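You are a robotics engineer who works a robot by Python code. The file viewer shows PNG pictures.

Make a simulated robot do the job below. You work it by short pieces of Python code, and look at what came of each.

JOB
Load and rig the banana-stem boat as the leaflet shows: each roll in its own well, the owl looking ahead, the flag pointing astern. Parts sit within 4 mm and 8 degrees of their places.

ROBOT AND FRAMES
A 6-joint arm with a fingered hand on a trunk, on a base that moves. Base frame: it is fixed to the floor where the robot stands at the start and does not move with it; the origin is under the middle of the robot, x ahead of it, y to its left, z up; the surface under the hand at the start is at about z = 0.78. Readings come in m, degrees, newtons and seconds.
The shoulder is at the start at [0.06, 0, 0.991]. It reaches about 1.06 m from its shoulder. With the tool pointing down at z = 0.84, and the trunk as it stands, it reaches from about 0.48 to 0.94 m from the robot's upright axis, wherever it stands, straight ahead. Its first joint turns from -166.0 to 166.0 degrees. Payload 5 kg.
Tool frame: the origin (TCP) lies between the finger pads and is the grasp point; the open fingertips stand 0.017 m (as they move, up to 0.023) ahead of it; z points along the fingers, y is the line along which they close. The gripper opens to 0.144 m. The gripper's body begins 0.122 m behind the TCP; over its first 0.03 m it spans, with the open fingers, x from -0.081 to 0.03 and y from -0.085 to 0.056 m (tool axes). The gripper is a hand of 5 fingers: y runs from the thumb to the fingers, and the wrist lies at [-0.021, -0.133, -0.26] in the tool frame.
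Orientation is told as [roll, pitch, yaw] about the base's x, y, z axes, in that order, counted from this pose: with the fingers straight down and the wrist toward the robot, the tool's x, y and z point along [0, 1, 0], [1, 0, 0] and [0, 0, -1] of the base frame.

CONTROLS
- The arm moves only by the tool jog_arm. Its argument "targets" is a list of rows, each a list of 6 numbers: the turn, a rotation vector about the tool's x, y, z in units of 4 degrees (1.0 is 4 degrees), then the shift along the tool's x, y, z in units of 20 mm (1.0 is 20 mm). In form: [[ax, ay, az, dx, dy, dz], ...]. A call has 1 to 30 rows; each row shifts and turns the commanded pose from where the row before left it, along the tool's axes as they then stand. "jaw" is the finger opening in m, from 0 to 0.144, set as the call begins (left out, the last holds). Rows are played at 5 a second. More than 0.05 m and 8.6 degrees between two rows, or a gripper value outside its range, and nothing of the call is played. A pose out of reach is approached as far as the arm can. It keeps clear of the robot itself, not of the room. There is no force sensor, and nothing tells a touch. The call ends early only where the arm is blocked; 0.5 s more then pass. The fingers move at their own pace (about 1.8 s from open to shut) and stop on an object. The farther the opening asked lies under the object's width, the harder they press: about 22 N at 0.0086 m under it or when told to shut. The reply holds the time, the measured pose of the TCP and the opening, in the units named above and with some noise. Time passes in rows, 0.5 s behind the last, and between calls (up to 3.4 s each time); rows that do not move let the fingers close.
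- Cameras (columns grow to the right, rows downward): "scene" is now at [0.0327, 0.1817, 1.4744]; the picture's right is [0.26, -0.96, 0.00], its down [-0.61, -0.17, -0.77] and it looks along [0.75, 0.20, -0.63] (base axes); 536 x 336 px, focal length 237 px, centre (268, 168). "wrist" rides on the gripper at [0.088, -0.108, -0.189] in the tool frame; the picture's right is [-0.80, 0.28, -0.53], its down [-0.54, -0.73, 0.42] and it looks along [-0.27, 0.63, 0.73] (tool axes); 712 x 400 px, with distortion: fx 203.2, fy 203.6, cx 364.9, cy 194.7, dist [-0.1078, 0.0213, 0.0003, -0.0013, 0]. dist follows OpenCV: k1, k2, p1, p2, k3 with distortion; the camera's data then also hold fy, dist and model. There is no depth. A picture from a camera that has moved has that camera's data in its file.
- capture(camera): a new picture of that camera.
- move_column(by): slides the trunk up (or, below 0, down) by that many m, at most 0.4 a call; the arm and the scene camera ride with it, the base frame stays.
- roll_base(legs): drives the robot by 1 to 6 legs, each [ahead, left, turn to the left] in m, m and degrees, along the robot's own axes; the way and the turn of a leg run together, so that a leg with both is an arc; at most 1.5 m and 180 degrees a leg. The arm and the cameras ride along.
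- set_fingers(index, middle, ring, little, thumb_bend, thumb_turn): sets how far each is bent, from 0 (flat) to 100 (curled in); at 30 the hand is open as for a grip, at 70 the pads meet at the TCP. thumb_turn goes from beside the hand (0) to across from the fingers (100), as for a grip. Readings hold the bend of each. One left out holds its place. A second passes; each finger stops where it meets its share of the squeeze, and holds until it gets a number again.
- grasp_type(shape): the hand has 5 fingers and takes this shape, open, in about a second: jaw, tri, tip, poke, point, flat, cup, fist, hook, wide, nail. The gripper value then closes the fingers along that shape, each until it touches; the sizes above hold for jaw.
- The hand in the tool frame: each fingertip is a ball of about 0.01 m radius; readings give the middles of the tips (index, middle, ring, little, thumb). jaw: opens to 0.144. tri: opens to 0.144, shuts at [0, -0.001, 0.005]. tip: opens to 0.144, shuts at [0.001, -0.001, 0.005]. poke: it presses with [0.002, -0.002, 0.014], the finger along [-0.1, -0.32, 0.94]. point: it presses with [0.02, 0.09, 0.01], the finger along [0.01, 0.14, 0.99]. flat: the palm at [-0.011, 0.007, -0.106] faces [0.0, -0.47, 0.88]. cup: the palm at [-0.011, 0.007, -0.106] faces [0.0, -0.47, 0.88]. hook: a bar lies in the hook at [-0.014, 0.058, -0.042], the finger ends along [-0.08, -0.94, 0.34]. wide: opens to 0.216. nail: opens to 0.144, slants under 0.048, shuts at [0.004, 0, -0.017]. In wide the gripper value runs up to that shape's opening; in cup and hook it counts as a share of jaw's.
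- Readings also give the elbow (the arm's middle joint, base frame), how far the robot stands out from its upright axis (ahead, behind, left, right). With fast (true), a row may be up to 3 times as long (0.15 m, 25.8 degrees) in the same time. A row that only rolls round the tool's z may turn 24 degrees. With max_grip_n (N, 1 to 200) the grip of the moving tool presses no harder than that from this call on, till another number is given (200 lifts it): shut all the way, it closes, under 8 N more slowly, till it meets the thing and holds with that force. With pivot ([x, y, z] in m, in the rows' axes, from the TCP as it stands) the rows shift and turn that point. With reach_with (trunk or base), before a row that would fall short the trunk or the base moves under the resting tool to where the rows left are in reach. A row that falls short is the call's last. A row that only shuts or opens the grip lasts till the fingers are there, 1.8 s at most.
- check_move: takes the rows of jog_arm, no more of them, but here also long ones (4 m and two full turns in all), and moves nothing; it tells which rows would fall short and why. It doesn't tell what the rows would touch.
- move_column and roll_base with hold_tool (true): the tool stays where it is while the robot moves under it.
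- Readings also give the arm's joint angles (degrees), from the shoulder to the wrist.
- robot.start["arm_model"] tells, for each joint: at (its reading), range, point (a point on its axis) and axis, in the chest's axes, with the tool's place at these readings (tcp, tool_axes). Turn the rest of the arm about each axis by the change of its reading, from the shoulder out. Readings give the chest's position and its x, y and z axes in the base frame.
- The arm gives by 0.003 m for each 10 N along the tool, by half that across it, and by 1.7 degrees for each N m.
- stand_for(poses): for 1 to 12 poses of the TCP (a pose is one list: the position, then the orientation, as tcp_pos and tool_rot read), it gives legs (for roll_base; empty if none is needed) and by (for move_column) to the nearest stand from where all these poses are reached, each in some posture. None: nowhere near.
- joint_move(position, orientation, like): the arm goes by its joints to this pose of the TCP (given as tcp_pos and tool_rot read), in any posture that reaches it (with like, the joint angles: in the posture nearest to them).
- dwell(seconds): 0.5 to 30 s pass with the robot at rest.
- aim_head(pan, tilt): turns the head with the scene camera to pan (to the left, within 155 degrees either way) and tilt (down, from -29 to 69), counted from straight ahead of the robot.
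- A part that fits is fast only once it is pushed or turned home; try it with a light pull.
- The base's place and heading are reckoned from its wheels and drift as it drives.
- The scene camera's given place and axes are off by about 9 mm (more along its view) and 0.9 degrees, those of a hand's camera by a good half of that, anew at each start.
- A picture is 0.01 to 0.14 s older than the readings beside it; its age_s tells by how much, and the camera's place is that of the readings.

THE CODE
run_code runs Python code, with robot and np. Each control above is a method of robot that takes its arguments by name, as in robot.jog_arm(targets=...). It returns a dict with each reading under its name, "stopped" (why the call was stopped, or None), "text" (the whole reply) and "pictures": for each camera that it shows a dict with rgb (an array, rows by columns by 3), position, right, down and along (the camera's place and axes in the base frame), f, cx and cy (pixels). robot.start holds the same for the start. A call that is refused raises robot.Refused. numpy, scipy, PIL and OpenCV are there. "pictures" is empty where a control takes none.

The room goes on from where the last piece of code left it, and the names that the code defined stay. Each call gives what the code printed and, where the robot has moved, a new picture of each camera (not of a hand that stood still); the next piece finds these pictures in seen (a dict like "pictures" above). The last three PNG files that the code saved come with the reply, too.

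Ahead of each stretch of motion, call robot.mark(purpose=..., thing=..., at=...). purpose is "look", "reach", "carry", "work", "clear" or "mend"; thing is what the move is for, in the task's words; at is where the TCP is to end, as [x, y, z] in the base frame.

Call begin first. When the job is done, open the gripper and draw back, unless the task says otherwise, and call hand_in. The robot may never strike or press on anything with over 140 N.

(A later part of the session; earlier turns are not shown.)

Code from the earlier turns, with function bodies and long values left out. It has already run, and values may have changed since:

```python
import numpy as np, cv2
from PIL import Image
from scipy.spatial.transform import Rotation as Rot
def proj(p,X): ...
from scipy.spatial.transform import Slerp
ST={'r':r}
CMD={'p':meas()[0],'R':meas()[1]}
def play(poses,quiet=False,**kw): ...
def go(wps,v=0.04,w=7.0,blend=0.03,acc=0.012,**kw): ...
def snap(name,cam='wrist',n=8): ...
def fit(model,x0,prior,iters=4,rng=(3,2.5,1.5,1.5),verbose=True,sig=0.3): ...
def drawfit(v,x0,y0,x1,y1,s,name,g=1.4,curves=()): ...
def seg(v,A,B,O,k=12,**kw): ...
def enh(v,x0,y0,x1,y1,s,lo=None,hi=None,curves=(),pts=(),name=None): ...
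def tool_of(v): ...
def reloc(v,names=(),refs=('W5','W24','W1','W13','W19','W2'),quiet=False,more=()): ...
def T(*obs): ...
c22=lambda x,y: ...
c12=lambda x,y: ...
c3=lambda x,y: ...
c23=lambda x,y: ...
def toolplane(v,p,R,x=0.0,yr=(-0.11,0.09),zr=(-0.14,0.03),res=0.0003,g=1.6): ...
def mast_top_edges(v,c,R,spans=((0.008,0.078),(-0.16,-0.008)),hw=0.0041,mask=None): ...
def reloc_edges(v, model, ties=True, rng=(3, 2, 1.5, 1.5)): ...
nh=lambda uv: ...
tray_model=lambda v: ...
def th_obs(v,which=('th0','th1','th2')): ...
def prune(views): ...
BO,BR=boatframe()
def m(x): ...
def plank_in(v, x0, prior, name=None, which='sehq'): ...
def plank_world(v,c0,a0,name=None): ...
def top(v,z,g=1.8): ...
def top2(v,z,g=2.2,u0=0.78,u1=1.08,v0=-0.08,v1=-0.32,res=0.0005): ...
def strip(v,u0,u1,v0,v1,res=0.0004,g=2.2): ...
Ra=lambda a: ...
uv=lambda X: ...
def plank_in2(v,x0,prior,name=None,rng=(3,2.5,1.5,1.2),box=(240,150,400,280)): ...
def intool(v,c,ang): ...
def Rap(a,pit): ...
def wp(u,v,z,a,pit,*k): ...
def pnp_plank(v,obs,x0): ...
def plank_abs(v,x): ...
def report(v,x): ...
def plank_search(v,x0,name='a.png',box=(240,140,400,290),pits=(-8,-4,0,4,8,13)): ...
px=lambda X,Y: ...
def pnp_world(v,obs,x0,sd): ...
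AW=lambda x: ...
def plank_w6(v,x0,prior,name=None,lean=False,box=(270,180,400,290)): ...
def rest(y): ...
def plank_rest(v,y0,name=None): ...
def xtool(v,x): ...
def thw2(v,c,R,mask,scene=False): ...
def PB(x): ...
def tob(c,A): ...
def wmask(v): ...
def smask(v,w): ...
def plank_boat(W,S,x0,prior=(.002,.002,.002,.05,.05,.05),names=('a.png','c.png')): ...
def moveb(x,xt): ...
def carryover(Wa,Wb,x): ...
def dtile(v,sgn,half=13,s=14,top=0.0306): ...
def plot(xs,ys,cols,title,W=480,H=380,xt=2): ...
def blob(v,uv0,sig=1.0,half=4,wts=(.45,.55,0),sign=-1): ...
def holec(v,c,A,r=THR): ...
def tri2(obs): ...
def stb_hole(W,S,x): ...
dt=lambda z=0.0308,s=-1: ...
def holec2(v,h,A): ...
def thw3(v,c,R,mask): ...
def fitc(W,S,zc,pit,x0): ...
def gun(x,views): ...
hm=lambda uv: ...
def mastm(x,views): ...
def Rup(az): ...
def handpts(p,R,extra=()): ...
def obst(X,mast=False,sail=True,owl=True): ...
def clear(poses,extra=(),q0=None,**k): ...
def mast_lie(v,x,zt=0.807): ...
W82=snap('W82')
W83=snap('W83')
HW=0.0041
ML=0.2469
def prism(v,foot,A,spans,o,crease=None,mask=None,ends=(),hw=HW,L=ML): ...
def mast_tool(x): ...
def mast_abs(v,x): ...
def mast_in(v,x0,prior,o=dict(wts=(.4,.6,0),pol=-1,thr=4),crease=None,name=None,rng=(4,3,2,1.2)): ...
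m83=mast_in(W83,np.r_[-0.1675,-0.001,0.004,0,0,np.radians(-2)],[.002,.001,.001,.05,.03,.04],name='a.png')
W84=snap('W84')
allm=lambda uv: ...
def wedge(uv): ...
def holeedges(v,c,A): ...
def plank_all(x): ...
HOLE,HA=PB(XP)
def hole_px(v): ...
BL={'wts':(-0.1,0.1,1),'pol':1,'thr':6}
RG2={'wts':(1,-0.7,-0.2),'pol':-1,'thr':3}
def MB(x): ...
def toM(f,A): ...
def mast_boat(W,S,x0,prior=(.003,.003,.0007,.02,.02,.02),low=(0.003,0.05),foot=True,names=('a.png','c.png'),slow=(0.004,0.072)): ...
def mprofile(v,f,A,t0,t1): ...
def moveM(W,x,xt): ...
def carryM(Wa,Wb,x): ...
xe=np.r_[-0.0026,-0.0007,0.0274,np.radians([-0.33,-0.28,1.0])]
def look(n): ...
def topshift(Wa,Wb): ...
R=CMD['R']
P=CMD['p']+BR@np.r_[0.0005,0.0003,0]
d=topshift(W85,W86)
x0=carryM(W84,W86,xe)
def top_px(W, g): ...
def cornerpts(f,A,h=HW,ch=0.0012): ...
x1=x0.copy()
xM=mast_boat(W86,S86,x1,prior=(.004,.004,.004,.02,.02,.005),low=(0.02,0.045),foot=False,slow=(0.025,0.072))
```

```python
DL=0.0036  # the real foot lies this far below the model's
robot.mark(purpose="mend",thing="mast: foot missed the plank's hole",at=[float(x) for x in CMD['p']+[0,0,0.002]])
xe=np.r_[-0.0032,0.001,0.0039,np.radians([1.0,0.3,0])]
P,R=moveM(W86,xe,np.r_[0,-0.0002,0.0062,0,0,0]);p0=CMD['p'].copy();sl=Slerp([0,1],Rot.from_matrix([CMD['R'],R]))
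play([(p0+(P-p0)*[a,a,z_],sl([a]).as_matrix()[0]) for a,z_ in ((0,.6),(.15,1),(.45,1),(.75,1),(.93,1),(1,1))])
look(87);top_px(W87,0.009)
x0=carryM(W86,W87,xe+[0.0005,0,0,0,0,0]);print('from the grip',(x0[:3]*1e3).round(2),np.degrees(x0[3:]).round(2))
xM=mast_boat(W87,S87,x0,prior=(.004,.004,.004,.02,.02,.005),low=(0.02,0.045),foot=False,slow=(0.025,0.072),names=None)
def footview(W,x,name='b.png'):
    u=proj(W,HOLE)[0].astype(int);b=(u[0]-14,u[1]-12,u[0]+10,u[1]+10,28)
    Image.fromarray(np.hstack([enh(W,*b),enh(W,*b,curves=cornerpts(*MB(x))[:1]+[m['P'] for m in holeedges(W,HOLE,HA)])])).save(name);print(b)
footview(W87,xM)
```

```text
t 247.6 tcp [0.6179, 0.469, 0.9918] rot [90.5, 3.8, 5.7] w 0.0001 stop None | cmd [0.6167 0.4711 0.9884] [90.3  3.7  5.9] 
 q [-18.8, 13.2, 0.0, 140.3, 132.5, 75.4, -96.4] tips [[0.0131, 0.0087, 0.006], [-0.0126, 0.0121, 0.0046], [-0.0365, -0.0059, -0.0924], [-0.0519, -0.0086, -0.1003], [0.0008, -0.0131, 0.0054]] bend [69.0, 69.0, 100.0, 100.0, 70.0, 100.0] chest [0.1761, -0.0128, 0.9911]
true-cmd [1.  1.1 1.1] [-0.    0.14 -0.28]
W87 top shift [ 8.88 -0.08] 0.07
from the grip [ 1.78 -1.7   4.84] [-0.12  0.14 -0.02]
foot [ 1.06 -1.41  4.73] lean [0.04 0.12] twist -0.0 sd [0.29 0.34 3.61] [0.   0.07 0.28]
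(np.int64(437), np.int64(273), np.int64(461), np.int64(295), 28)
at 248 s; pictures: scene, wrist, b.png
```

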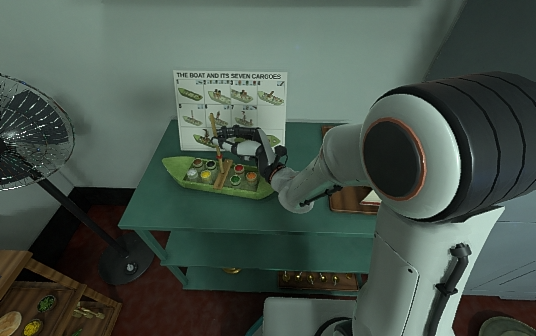

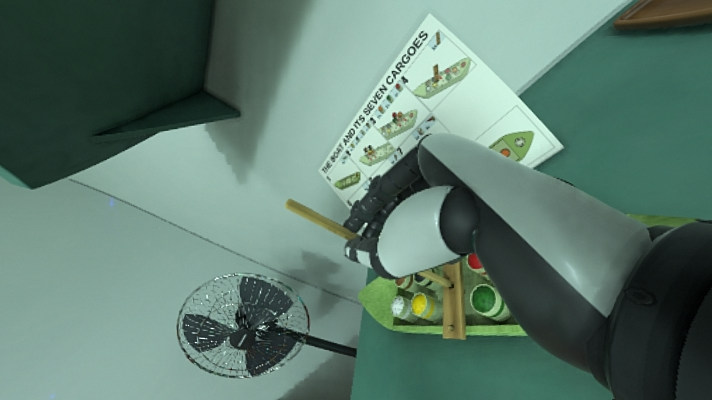

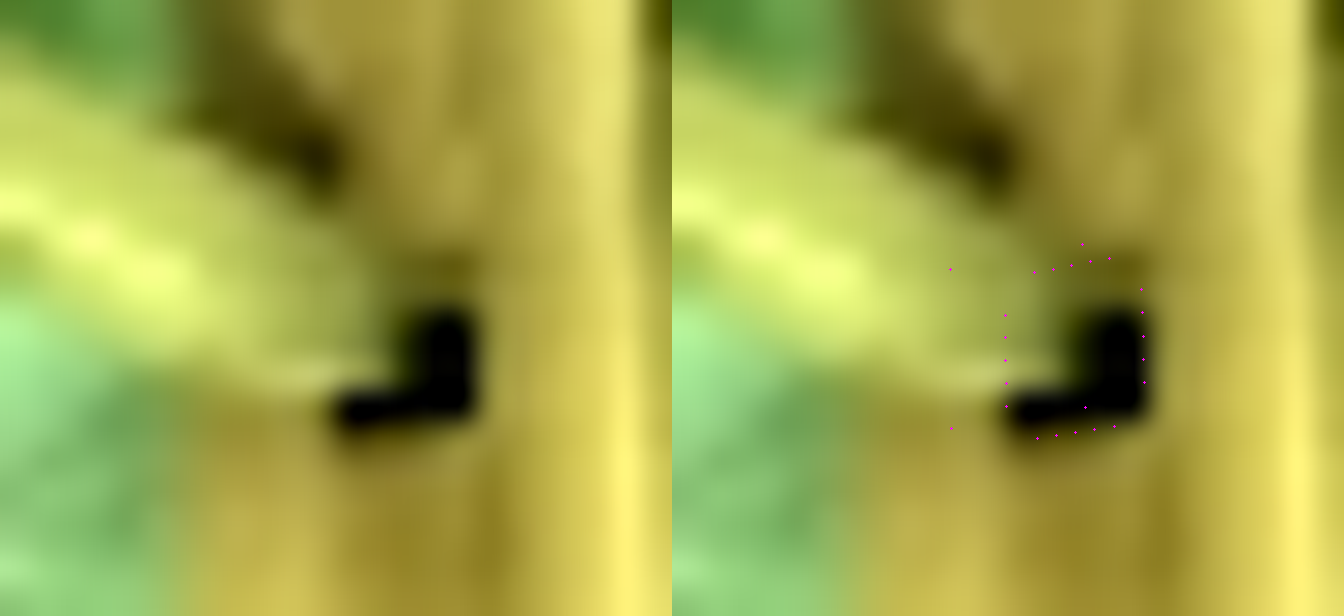

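```python
for g in ([-0.002,0.0005,0.0037,0.02,-0.01,0],[-0.001,0,0.0037,0.01,-0.005,0]):
    xM=mast_boat(W87,S87,np.array(g),prior=(.004,.004,.004,.02,.02,.005),low=(0.02,0.045),foot=False,slow=(0.025,0.072))
footview(W87,xM)
Image.fromarray(np.hstack([enh(W,440,262,476,298,12) for W in (W83,W84,W85)]+[enh(W82,440,266,476,302,12)])).save('c.png')
```

```text
foot [-2.    0.82  3.7 ] lean [ 1.35 -0.75] twist -0.1 sd [0.4  0.34 0.11] [0.14 0.11 0.33]
foot [-1.96  0.79  3.7 ] lean [ 1.33 -0.74] twist -0.1 sd [0.4  0.34 0.11] [0.14 0.11 0.33]
(np.int64(437), np.int64(273), np.int64(461), np.int64(295), 28)
at 248 s; pictures: a.png, b.png, c.png
```

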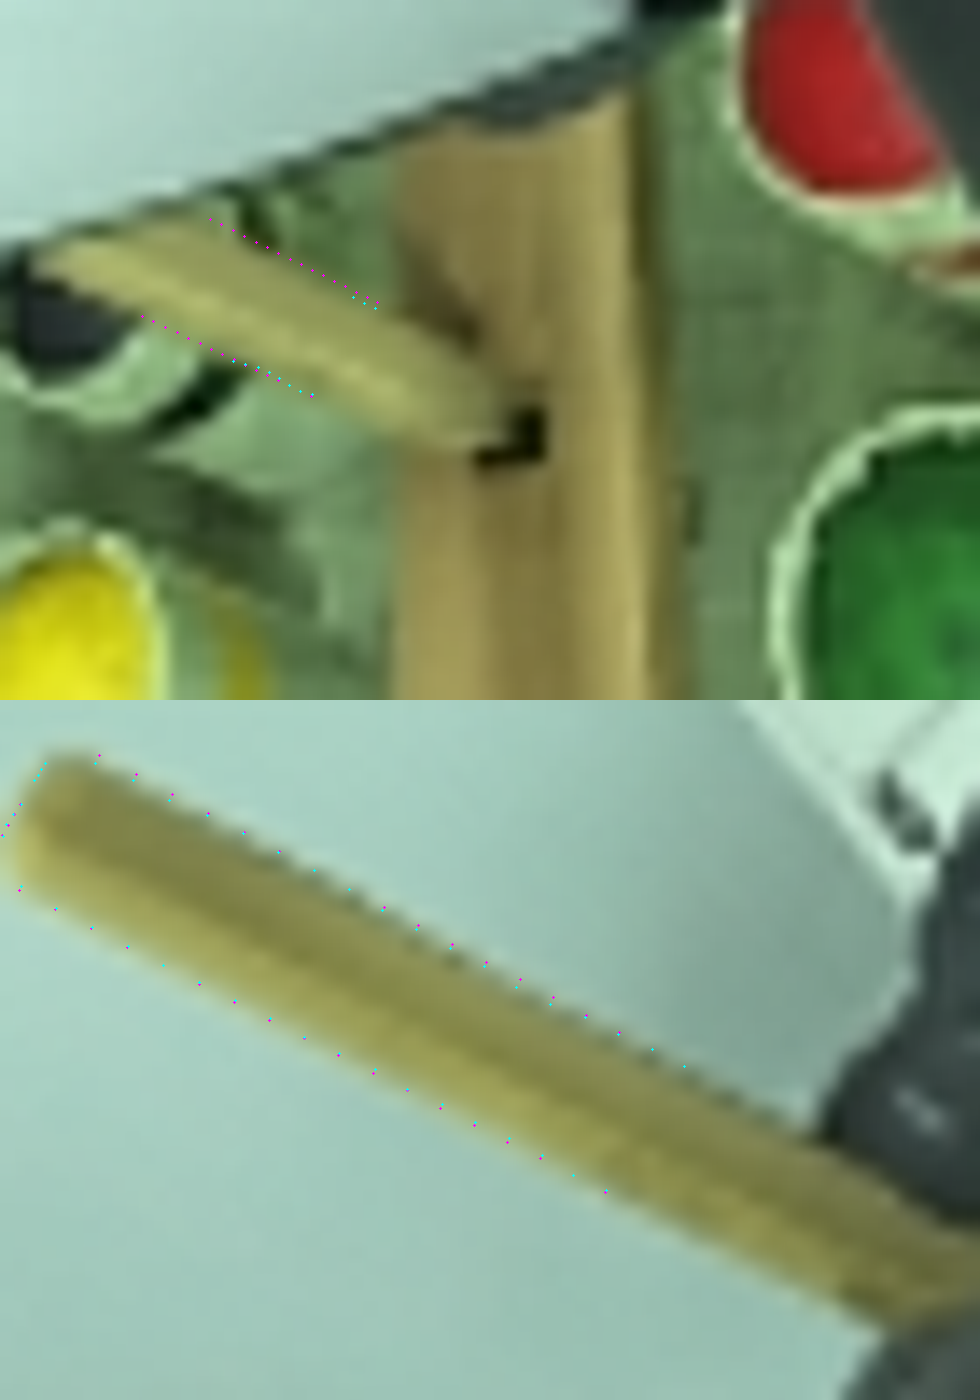

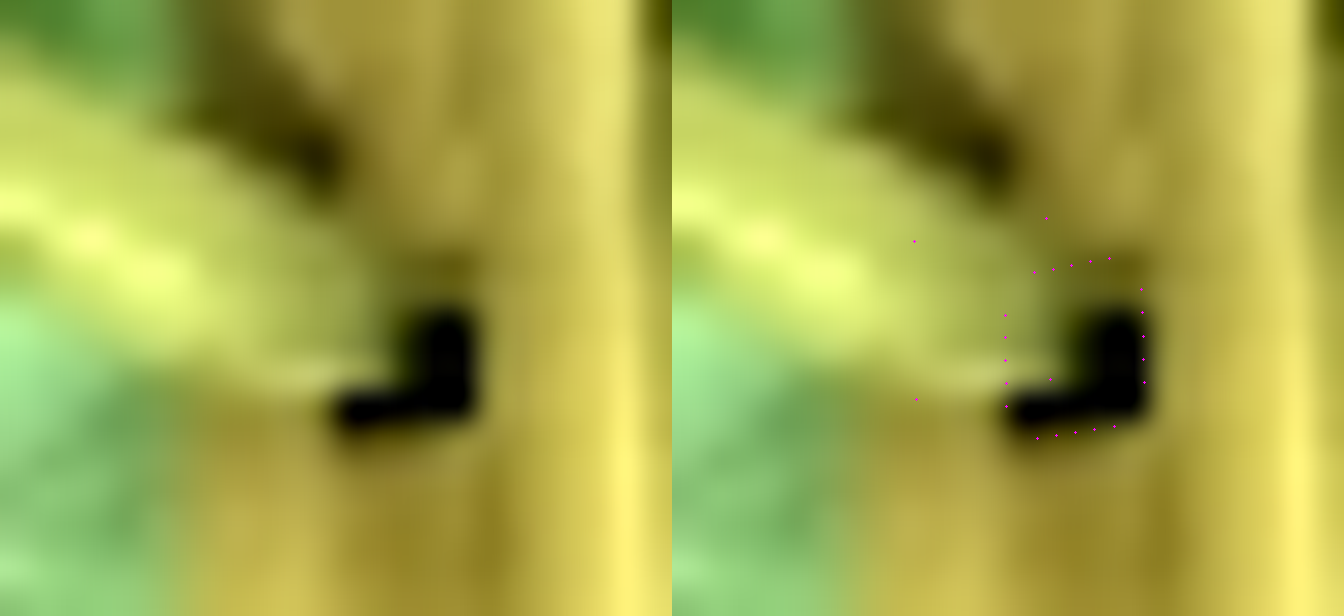

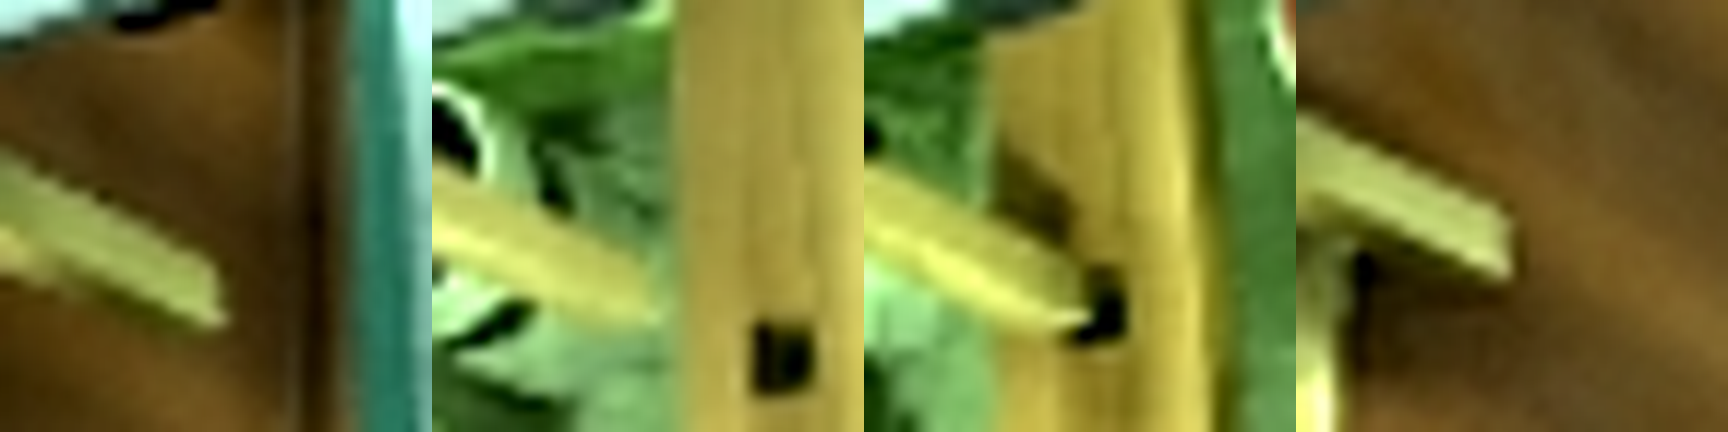

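```python
ML=0.2503
LU={'wts':(.5,.5,0),'pol':-1,'thr':8}
def mast_b2(W,x0,S=None,prior=(.004,.004,.003,.02,.02,.003),hf=0.0036,names='a.png',footedges=True):
    f0,A0_=MB(x0)
    def m(x):
        f,A=MB(x);a,b,n=A.T
        prism.ref=W['position']-f0;prism.ref2={0:W['position']-f0,1:W['position']-f0-ML*A0_[:,0]}
        t0=max(0,-x0[2])
        out=prism(W,f,A,((t0+0.022,t0+0.05,16),),RG2,None,wedge,(),L=ML)+prism(W,f,A,((0.2,0.247,18),),BL,None,None,(1,),L=ML)
        if footedges: out+=[seg(W,f+0.0004*a-hf*n-0.003*b,f+0.0004*a-hf*n+0.0005*b,-n,6,o=LU),seg(W,f+0.0004*a-hf*b-0.003*n,f+0.0004*a-hf*b-0.001*n,-b,4,o=LU)]
        if S is not None:
            prism.ref=S['position']-f0;prism.ref2={0:S['position']-f0,1:S['position']-f0-ML*A0_[:,0]}
            out+=prism(S,f,A,((0.193,0.247,20),),BL,L=ML)
        return out
    x=fit(m,x0,prior,rng=(3,2.5,2,1.5),verbose=False)
    print(W['name'],'foot',(x[:3]*1e3).round(2),'lean',np.degrees(x[3:5]).round(2),'sd',(fit.sd[:3]*1e3).round(2),np.degrees(fit.sd[3:5]).round(2))
    if names:
        u=proj(W,HOLE)[0].astype(int);drawfit(W,u[0]-30,u[1]-18,u[0]+10,u[1]+10,26,names,g=1.3,curves=[m['P'] for m in holeedges(W,HOLE,HA)])
    return x
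x85=mast_b2(W85,np.r_[-0.002,0.001,0.003,0.005,0,0],S85,names='b.png')
x86=mast_b2(W86,np.r_[-0.004,0.002,0.0,0.02,0,0],S86,names='c.png')
x87=mast_b2(W87,np.r_[-0.003,0.0015,0.0,0.025,-0.015,0],S87)
def holeoff(W):
    # bow and starboard rims only
    def m(y):
        c=HOLE+BR@np.r_[y,0];o={'wts':(.7,.3,0),'pol':1,'thr':4}
        return [seg(W,c+BR@[.0043,-.003,0],c+BR@[.0043,.001,0],BR[:,0],6,o=o),seg(W,c+BR@[-.002,-.0043,0],c+BR@[.003,-.0043,0],-BR[:,1],6,o=o)]
    return fit(m,[0,0],[.003,.003],rng=(2,1.5),verbose=False)
for W in (W84,W85,W86,W87): print(W['name'],'hole seen at',(holeoff(W)*1e3).round(2))
```

```text
W85 foot [-1.46  0.13  2.79] lean [0.12 0.13] sd [0.3  0.17 0.12] [0.1  0.06]
W86 foot [-4.15  1.69  0.5 ] lean [1.51 0.13] sd [0.22 0.16 0.11] [0.09 0.07]
W87 foot [-3.41  1.56  0.35] lean [ 1.72 -0.96] sd [0.25 0.17 0.11] [0.1  0.07]
W84 hole seen at [ 0.19 -0.29]
W85 hole seen at [ 0.98 -0.27]
W86 hole seen at [0.89 0.1 ]
W87 hole seen at [0.34 0.12]
at 248 s; pictures: b.png, c.png, a.png
```

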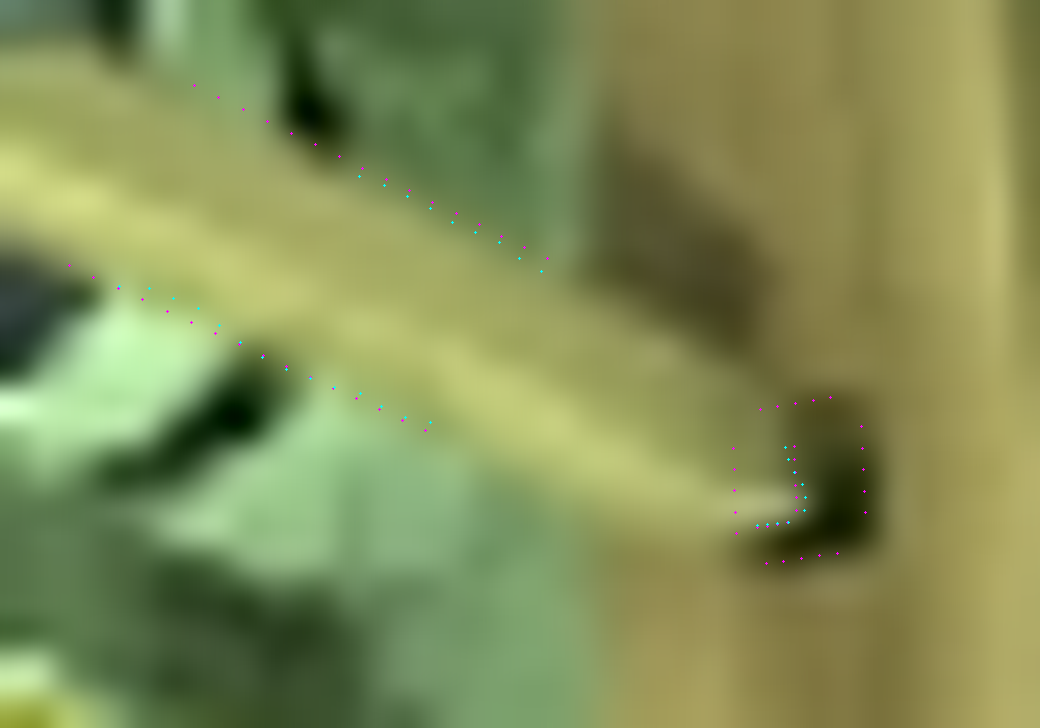

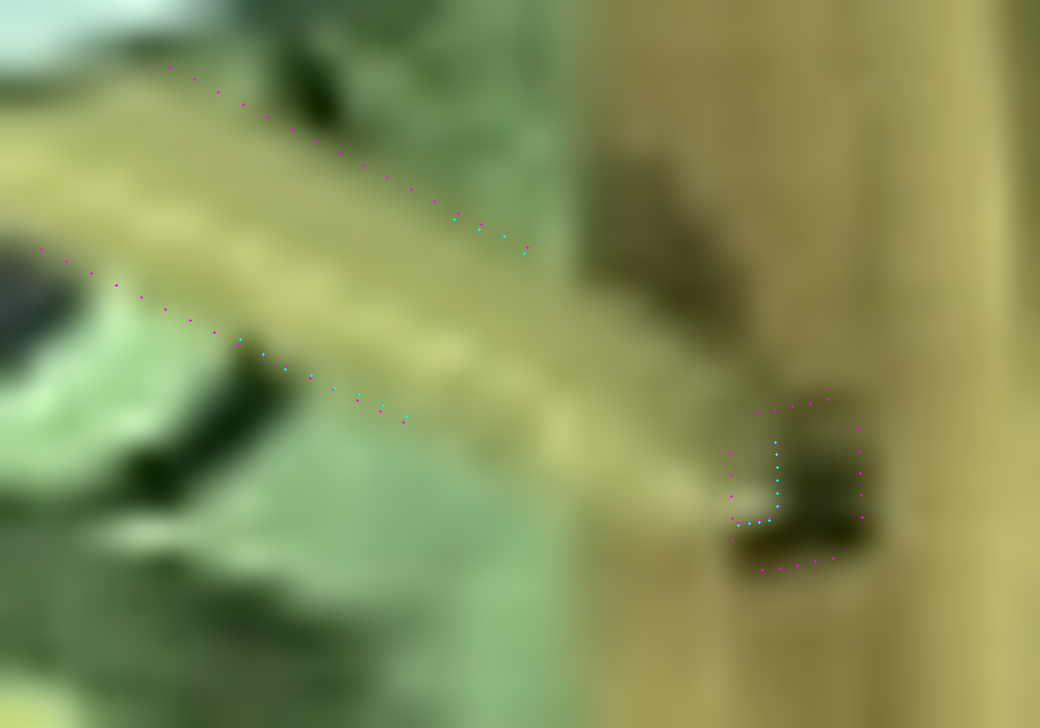

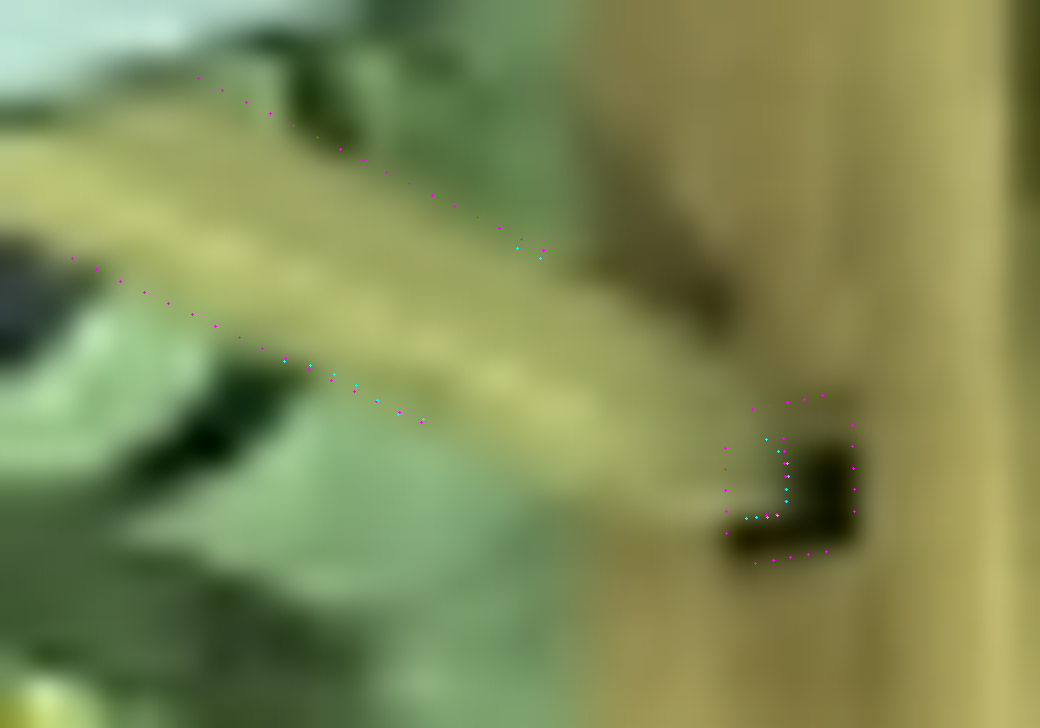

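```python
p0=CMD['p'].copy();R=CMD['R']
play([(p0+[0,0,dz],R) for dz in (0.001,0.0022,0.003)])
look(88);top_px(W88,0.008)
best=None
for g in ([-0.003,0.0015,0.002,0.025,-0.015,0],[0,0,0.002,0.008,-0.008,0],[0.002,-0.001,0.002,0,0,0]):
    x=mast_b2(W88,np.array(g),S88,names=None)
    if best is None or fit.sd.sum()<best[0]: best=(fit.sd.sum(),x)
x88=mast_b2(W88,best[1],S88);print('hole seen at',(holeoff(W88)*1e3).round(2))
```

```text
t 248.2 tcp [0.618, 0.4706, 0.9906] rot [90.4, 3.8, 5.5] w 0.0001 stop None | cmd [0.6167 0.4711 0.9914] [90.3  3.7  5.9] 
 q [-18.8, 12.9, 0.0, 140.4, 132.5, 75.2, -96.2] tips [[0.0131, 0.0087, 0.006], [-0.0126, 0.0121, 0.0046], [-0.0365, -0.0059, -0.0924], [-0.0519, -0.0086, -0.1003], [0.0008, -0.0131, 0.0054]] bend [69.0, 69.0, 100.0, 100.0, 70.0, 100.0] chest [0.1762, -0.0128, 0.9911]
true-cmd [ 0.7  0.8 -1.1] [-0.05  0.12 -0.27]
W88 top shift [ 8.73 -0.02] -0.68
W88 foot [0.28 1.19 0.86] lean [ 0.31 -0.86] sd [0.3  0.2  0.12] [0.1  0.07]
W88 foot [0.32 1.17 0.87] lean [ 0.3  -0.85] sd [0.3  0.2  0.12] [0.1  0.07]
W88 foot [0.34 1.16 0.87] lean [ 0.29 -0.85] sd [0.3  0.2  0.12] [0.1  0.07]
W88 foot [0.32 1.18 0.87] lean [ 0.3  -0.86] sd [0.3  0.2  0.12] [0.1  0.07]
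hole seen at [ 0.79 -0.09]
at 248 s; pictures: scene, wrist, a.png
```

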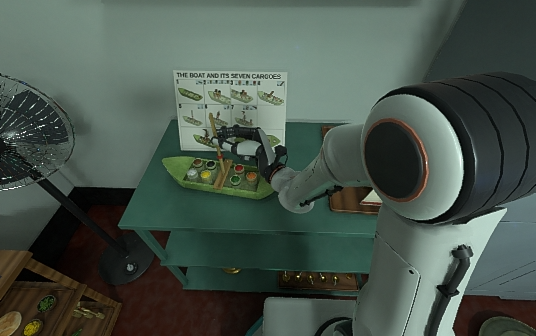

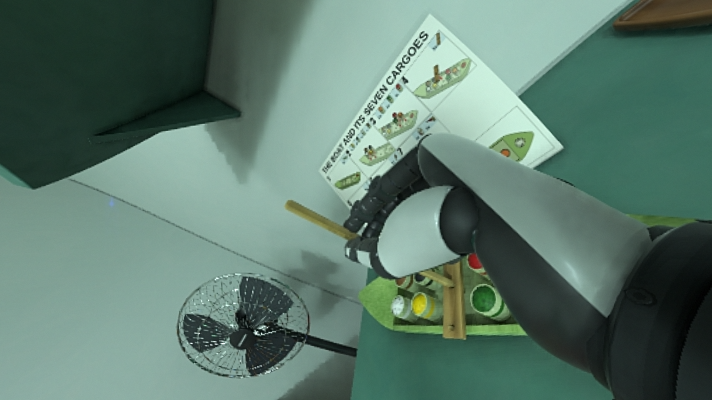

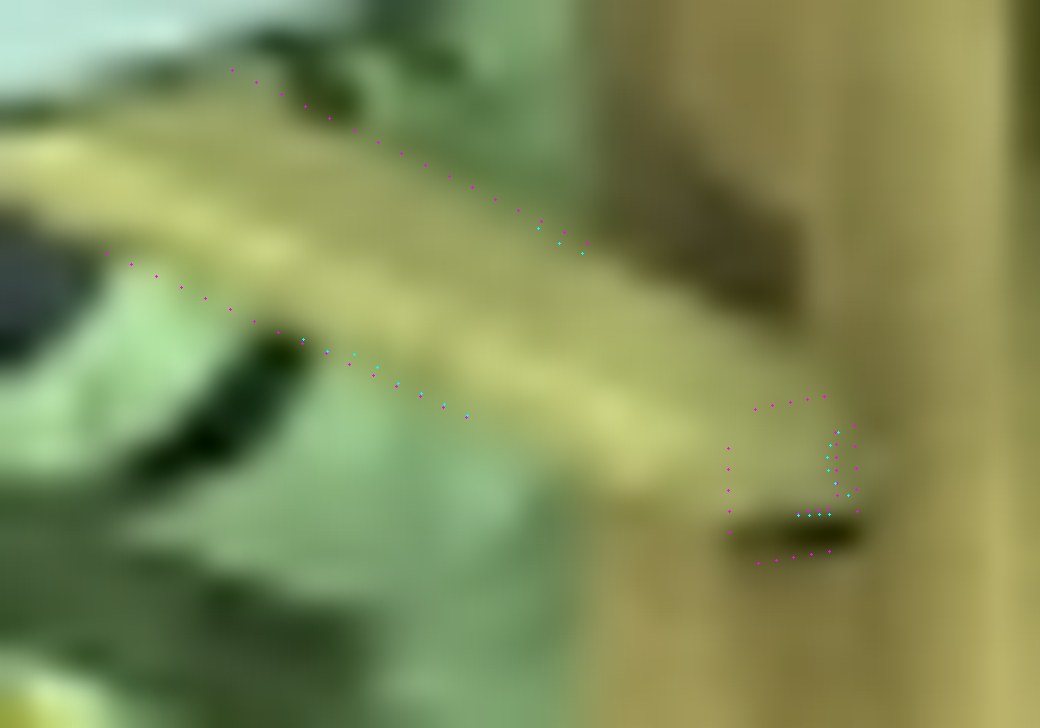

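```python
xe=np.r_[0.0008,0.0013,0.0009,np.radians([0.25,-0.86,0])]
P,R=moveM(W88,xe,np.r_[0.0004,-0.0002,-0.0011,np.radians([0.25,-0.3,0])]);p0=CMD['p'].copy();sl=Slerp([0,1],Rot.from_matrix([CMD['R'],R]))
play([(p0+(P-p0)*[a,a,z_],sl([a]).as_matrix()[0]) for a,z_ in ((.35,.1),(.7,.3),(1,.6),(1,1))])
look(89);top_px(W89,0.008)
x0=carryM(W88,W89,xe);print('from the grip',(x0[:3]*1e3).round(2),np.degrees(x0[3:]).round(2))
x89=mast_b2(W89,x0,S89);footview(W89,x89)
```

```text
t 249.1 tcp [0.6179, 0.4713, 0.992] rot [90.3, 4.4, 5.6] w 0.0001 stop None | cmd [0.6167 0.4715 0.9894] [90.3  4.2  5.9] 
 q [-18.9, 12.6, 0.0, 140.3, 132.7, 74.2, -95.3] tips [[0.0131, 0.0087, 0.006], [-0.0119, 0.0125, 0.0049], [-0.0365, -0.0059, -0.0924], [-0.0519, -0.0086, -0.1003], [0.0008, -0.0131, 0.0054]] bend [69.0, 69.0, 100.0, 100.0, 70.0, 100.0] chest [0.1762, -0.0128, 0.9912]
true-cmd [1.  1.5 1.1] [-0.14  0.1  -0.27]
W89 top shift [ 8.34 -0.22] -0.93
from the grip [0.01 0.25 1.16] [ 0.17 -0.31 -0.  ]
W89 foot [-0.81  2.09  0.76] lean [ 0.43 -1.  ] sd [0.24 0.24 0.11] [0.09 0.07]
(np.int64(438), np.int64(272), np.int64(462), np.int64(294), 28)
at 249 s; pictures: scene, wrist, a.png, b.png
```

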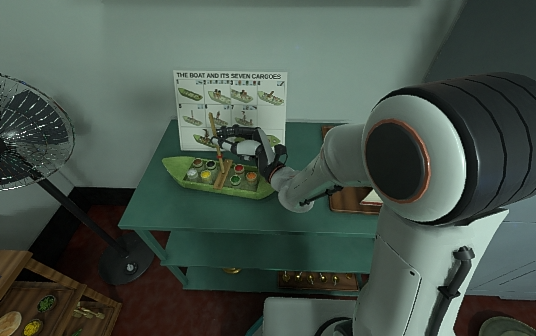

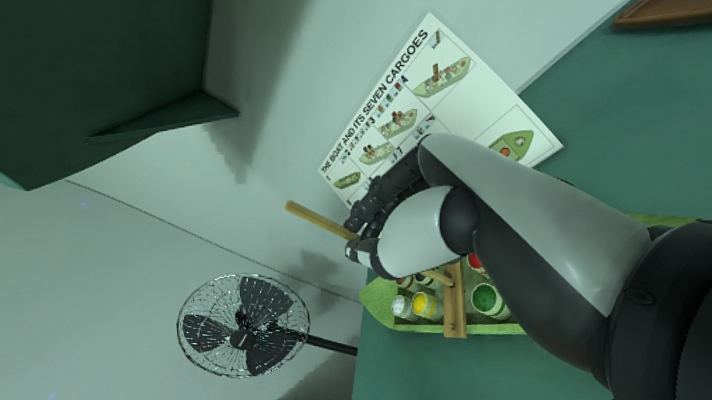

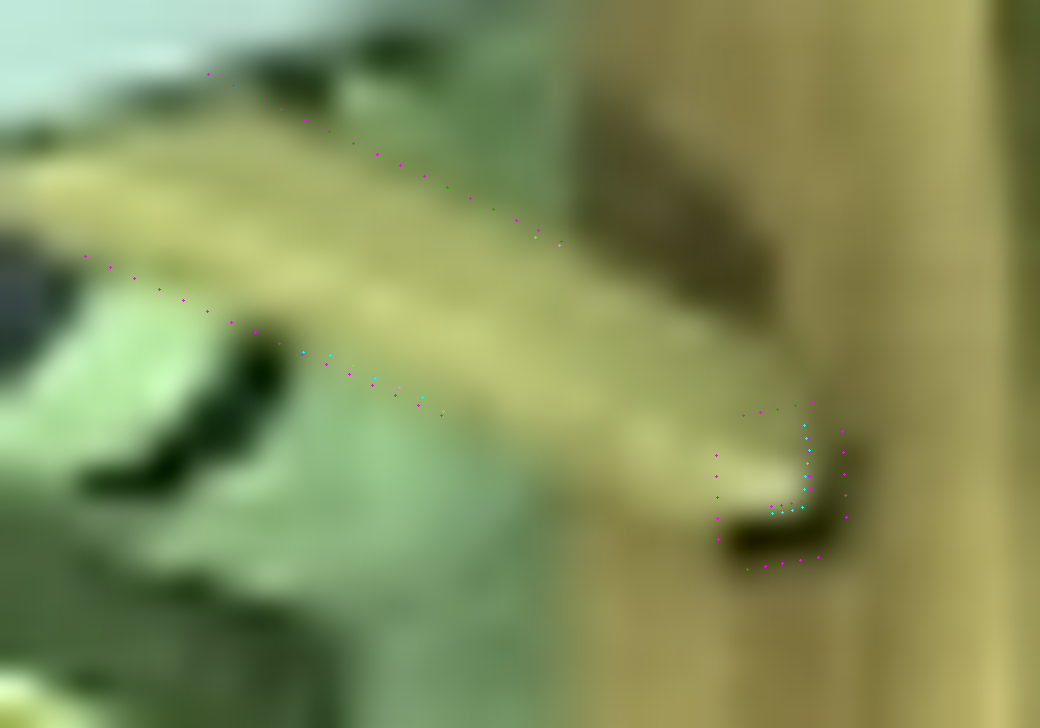

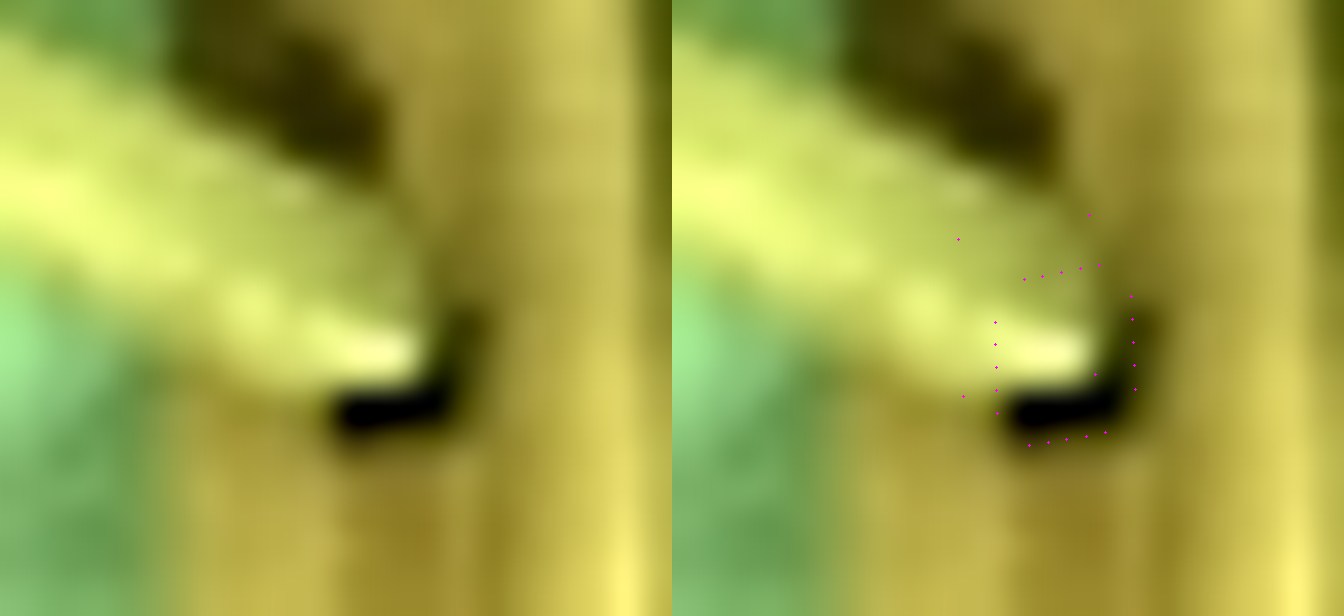

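```python
p0=CMD['p'].copy();R=CMD['R'];d=BR@np.r_[0.0013,-0.0021,0]
play([(p0+d*a,R) for a in (.25,.55,.85,1)])
look(90);top_px(W90,0.008)
x0=carryM(W89,W90,x89);print('from the grip',(x0[:3]*1e3).round(2),np.degrees(x0[3:]).round(2))
x90=mast_b2(W90,x0,S90);footview(W90,x90)
```

```text
t 250.0 tcp [0.6172, 0.4681, 0.9901] rot [90.2, 4.3, 5.6] w 0.0001 stop None | cmd [0.6148 0.4699 0.9894] [90.3  4.2  5.9] 
 q [-18.8, 12.5, 0.0, 140.6, 132.6, 74.5, -95.5] tips [[0.0131, 0.0087, 0.006], [-0.0119, 0.0125, 0.0049], [-0.0365, -0.0059, -0.0924], [-0.0519, -0.0086, -0.1003], [0.0008, -0.0131, 0.0054]] bend [69.0, 69.0, 100.0, 100.0, 70.0, 100.0] chest [0.1761, -0.0128, 0.9912]
true-cmd [2.2 1.2 0.4] [-0.19  0.07 -0.29]
W90 top shift [ 8.31 -0.28] -0.88
from the grip [1.06 1.14 0.04] [ 0.37 -1.02 -0.06]
W90 foot [0.76 1.36 0.03] lean [ 0.44 -1.08] sd [0.37 0.28 0.11] [0.12 0.08]
(np.int64(436), np.int64(272), np.int64(460), np.int64(294), 28)
at 250 s; pictures: scene, wrist, a.png, b.png
```

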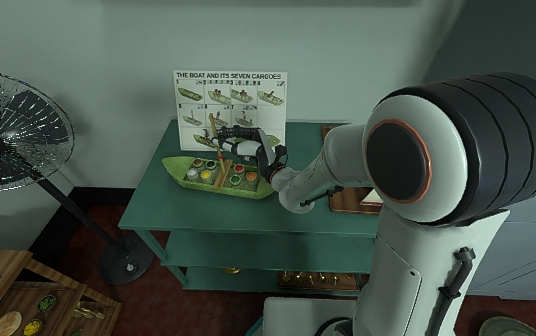

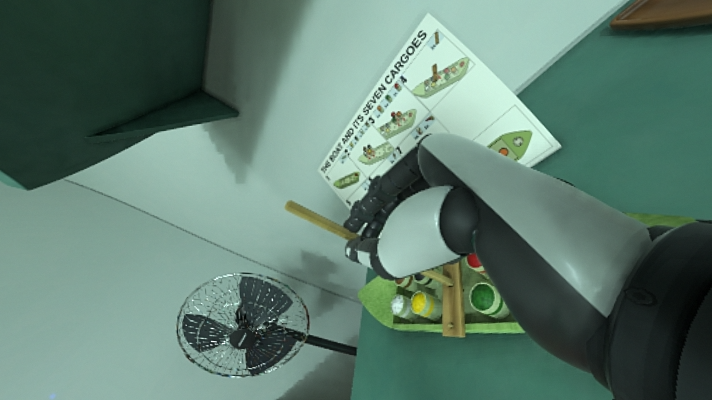

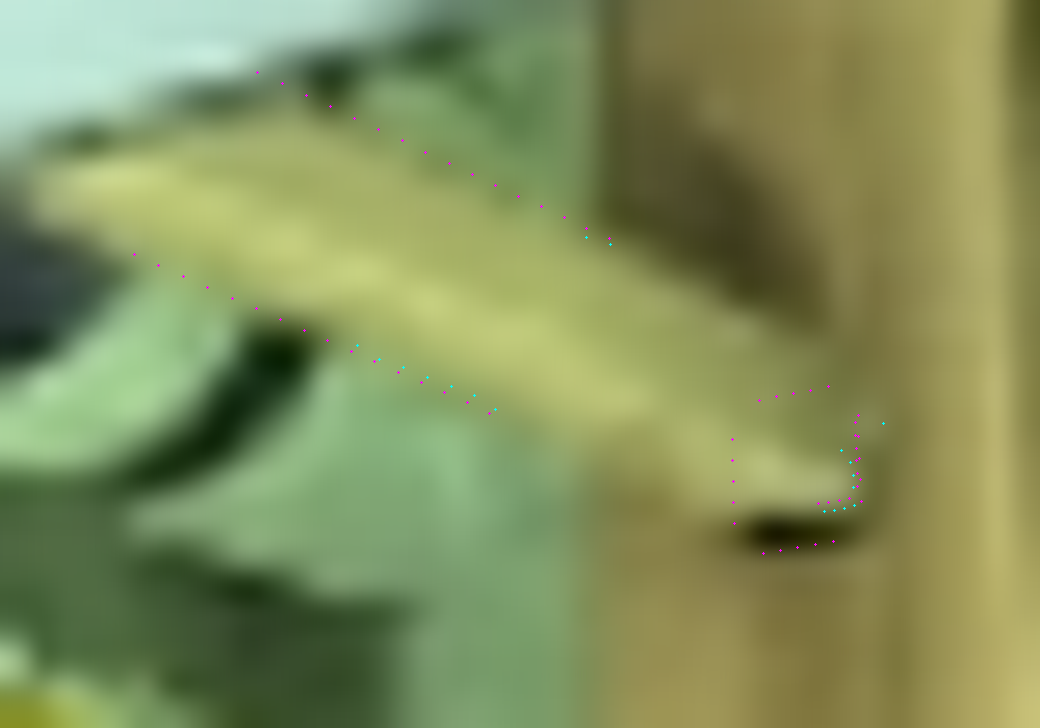

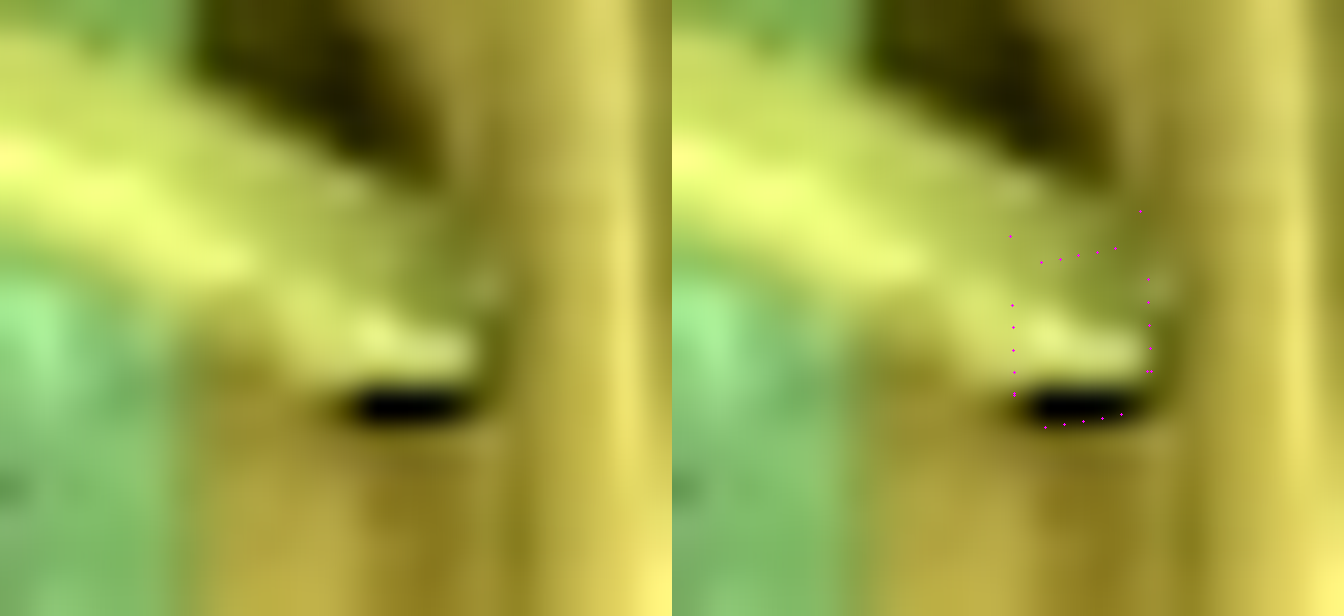

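```python
p0=CMD['p'].copy();R=CMD['R'];d=BR@np.r_[-0.0002,-0.0013,0]
play([(p0+d*a,R) for a in (.35,.75,1)])
look(91);top_px(W91,0.008)
x0=carryM(W89,W91,x89);print('from the grip',(x0[:3]*1e3).round(2),np.degrees(x0[3:]).round(2))
x91=mast_b2(W91,x0,S91);footview(W91,x91)
```

```text
t 250.7 tcp [0.6157, 0.4703, 0.9906] rot [90.2, 4.3, 5.6] w 0.0001 stop None | cmd [0.6135 0.4699 0.9894] [90.3  4.2  5.9] 
 q [-19.0, 12.5, 0.0, 140.8, 132.8, 74.6, -95.8] tips [[0.0138, 0.0088, 0.0056], [-0.0126, 0.0122, 0.0062], [-0.0365, -0.0059, -0.0924], [-0.0519, -0.0086, -0.1003], [0.0008, -0.0131, 0.0054]] bend [69.0, 69.0, 100.0, 100.0, 70.0, 100.0] chest [0.1762, -0.0128, 0.9911]
true-cmd [ 1.6  1.3 -0.7] [-0.22  0.03 -0.24]
W91 top shift [8.51 0.01] -1.98
from the grip [ 0.81 -0.64 -1.04] [ 0.34 -1.06 -0.02]
W91 foot [-1.39  2.74 -0.73] lean [ 1.04 -2.22] sd [0.23 0.19 0.12] [0.09 0.07]
(np.int64(436), np.int64(270), np.int64(460), np.int64(292), 28)
at 251 s; pictures: scene, wrist, a.png, b.png
```

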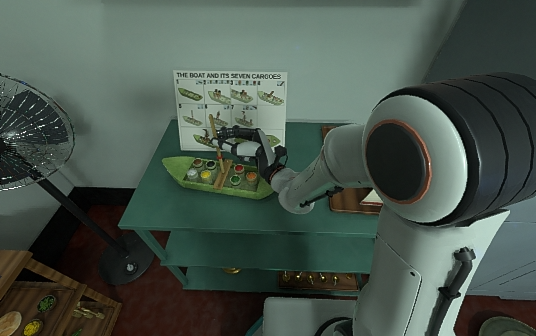

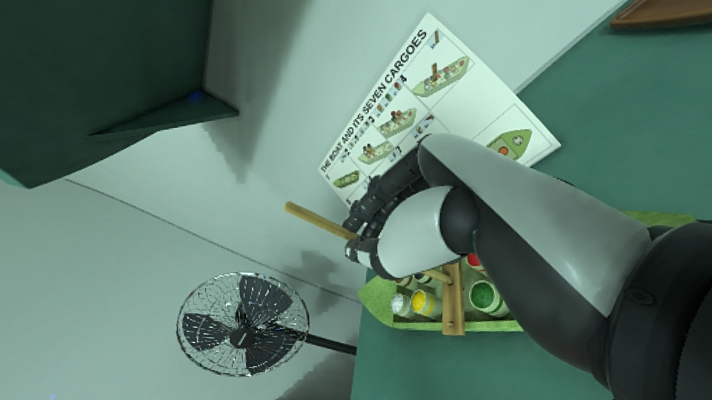

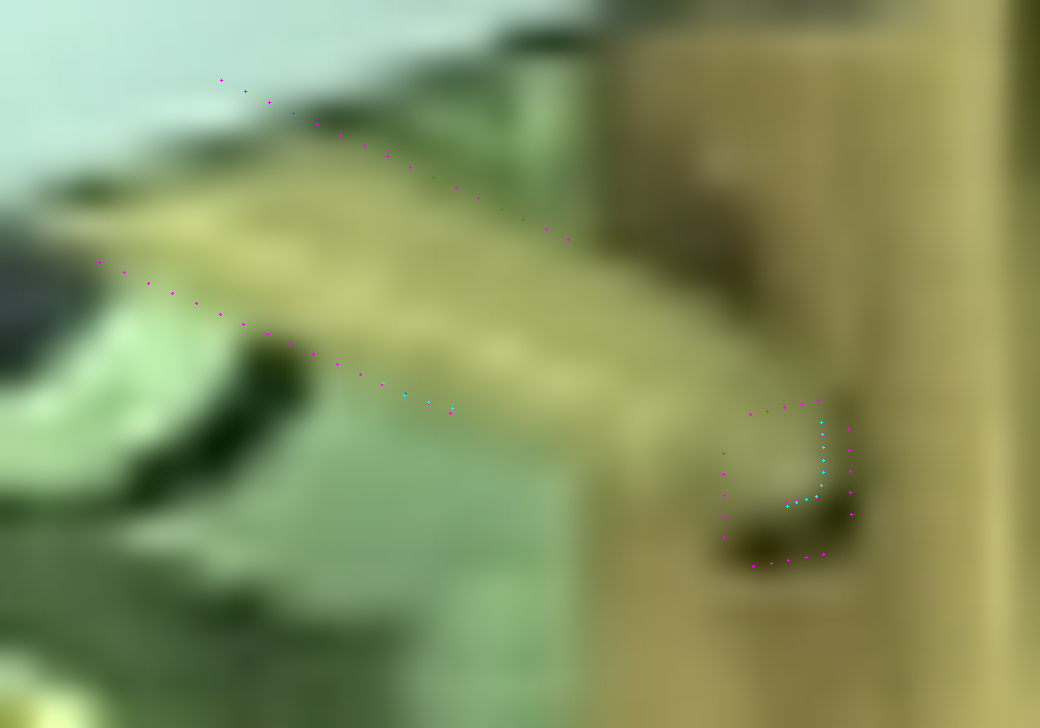

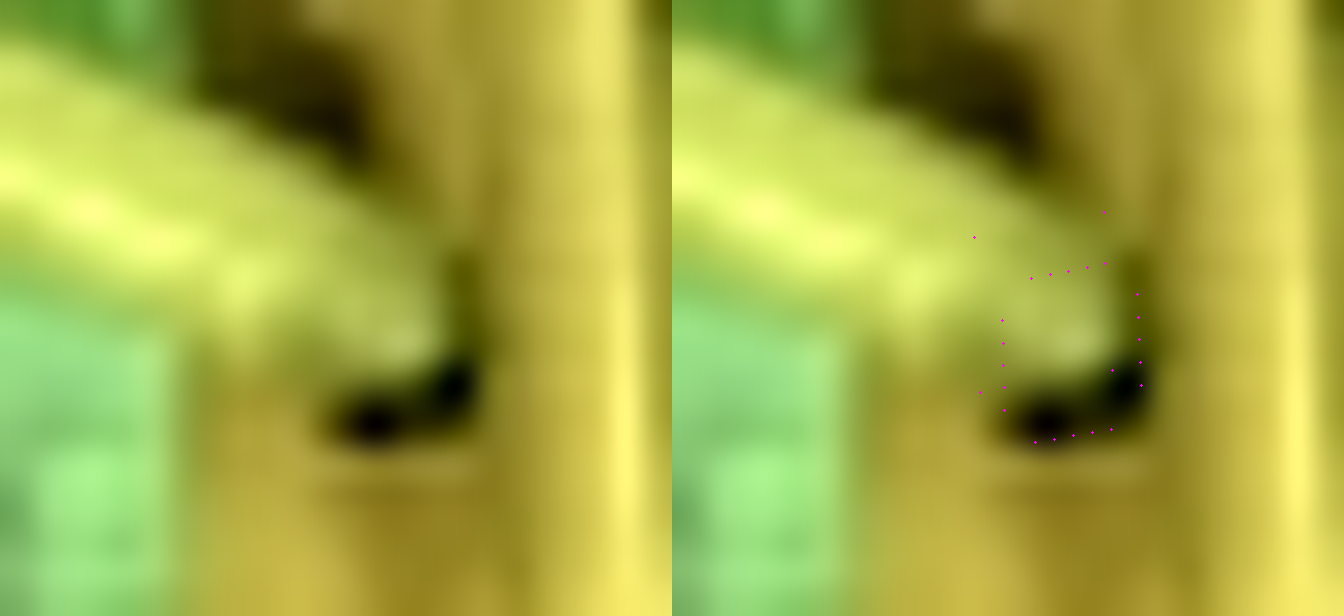

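```python
for k in range(3):
    r=robot.dwell(seconds=0.5);ST['r']=r
    W=snap('Wt');reloc(W,quiet=True);top_px(W,0.008);print(r['t'],r['fingertips'][0],r['fingertips'][1],r['fingertips'][4],r['bend'],r['grip_width'],tool_of(W)[0])
    x=mast_b2(W,x91,None,names=None)
footview(W,x)
```

```text
Wt top shift [ 8.52 -0.01] -1.96
251.2 [0.0138, 0.0088, 0.0056] [-0.0126, 0.0122, 0.0062] [0.0008, -0.0131, 0.0054] [69.0, 69.0, 100.0, 100.0, 70.0, 100.0] 0.0001 [0.6151 0.4712 0.9888]
Wt foot [-1.46  2.76 -0.81] lean [-0.38 -1.44] sd [0.24 0.21 0.14] [0.56 0.3 ]
Wt top shift [ 8.52 -0.01] -1.96
251.7 [0.0138, 0.0088, 0.0056] [-0.0126, 0.0122, 0.0062] [0.0008, -0.0131, 0.0054] [69.0, 69.0, 100.0, 100.0, 70.0, 100.0] 0.0001 [0.6151 0.4712 0.9888]
Wt foot [-1.5   2.73 -0.75] lean [-0.32 -1.47] sd [0.24 0.2  0.14] [0.55 0.3 ]
Wt top shift [ 8.54 -0.04] -1.94
252.2 [0.0138, 0.0088, 0.0056] [-0.0126, 0.0122, 0.0062] [0.0008, -0.0131, 0.0054] [69.0, 69.0, 100.0, 100.0, 70.0, 100.0] 0.0001 [0.6151 0.4712 0.9889]
Wt foot [-1.49  2.68 -0.72] lean [-0.36 -1.43] sd [0.24 0.2  0.14] [0.56 0.3 ]
(np.int64(436), np.int64(270), np.int64(460), np.int64(292), 28)
at 252 s; pictures: scene, wrist, b.png
```

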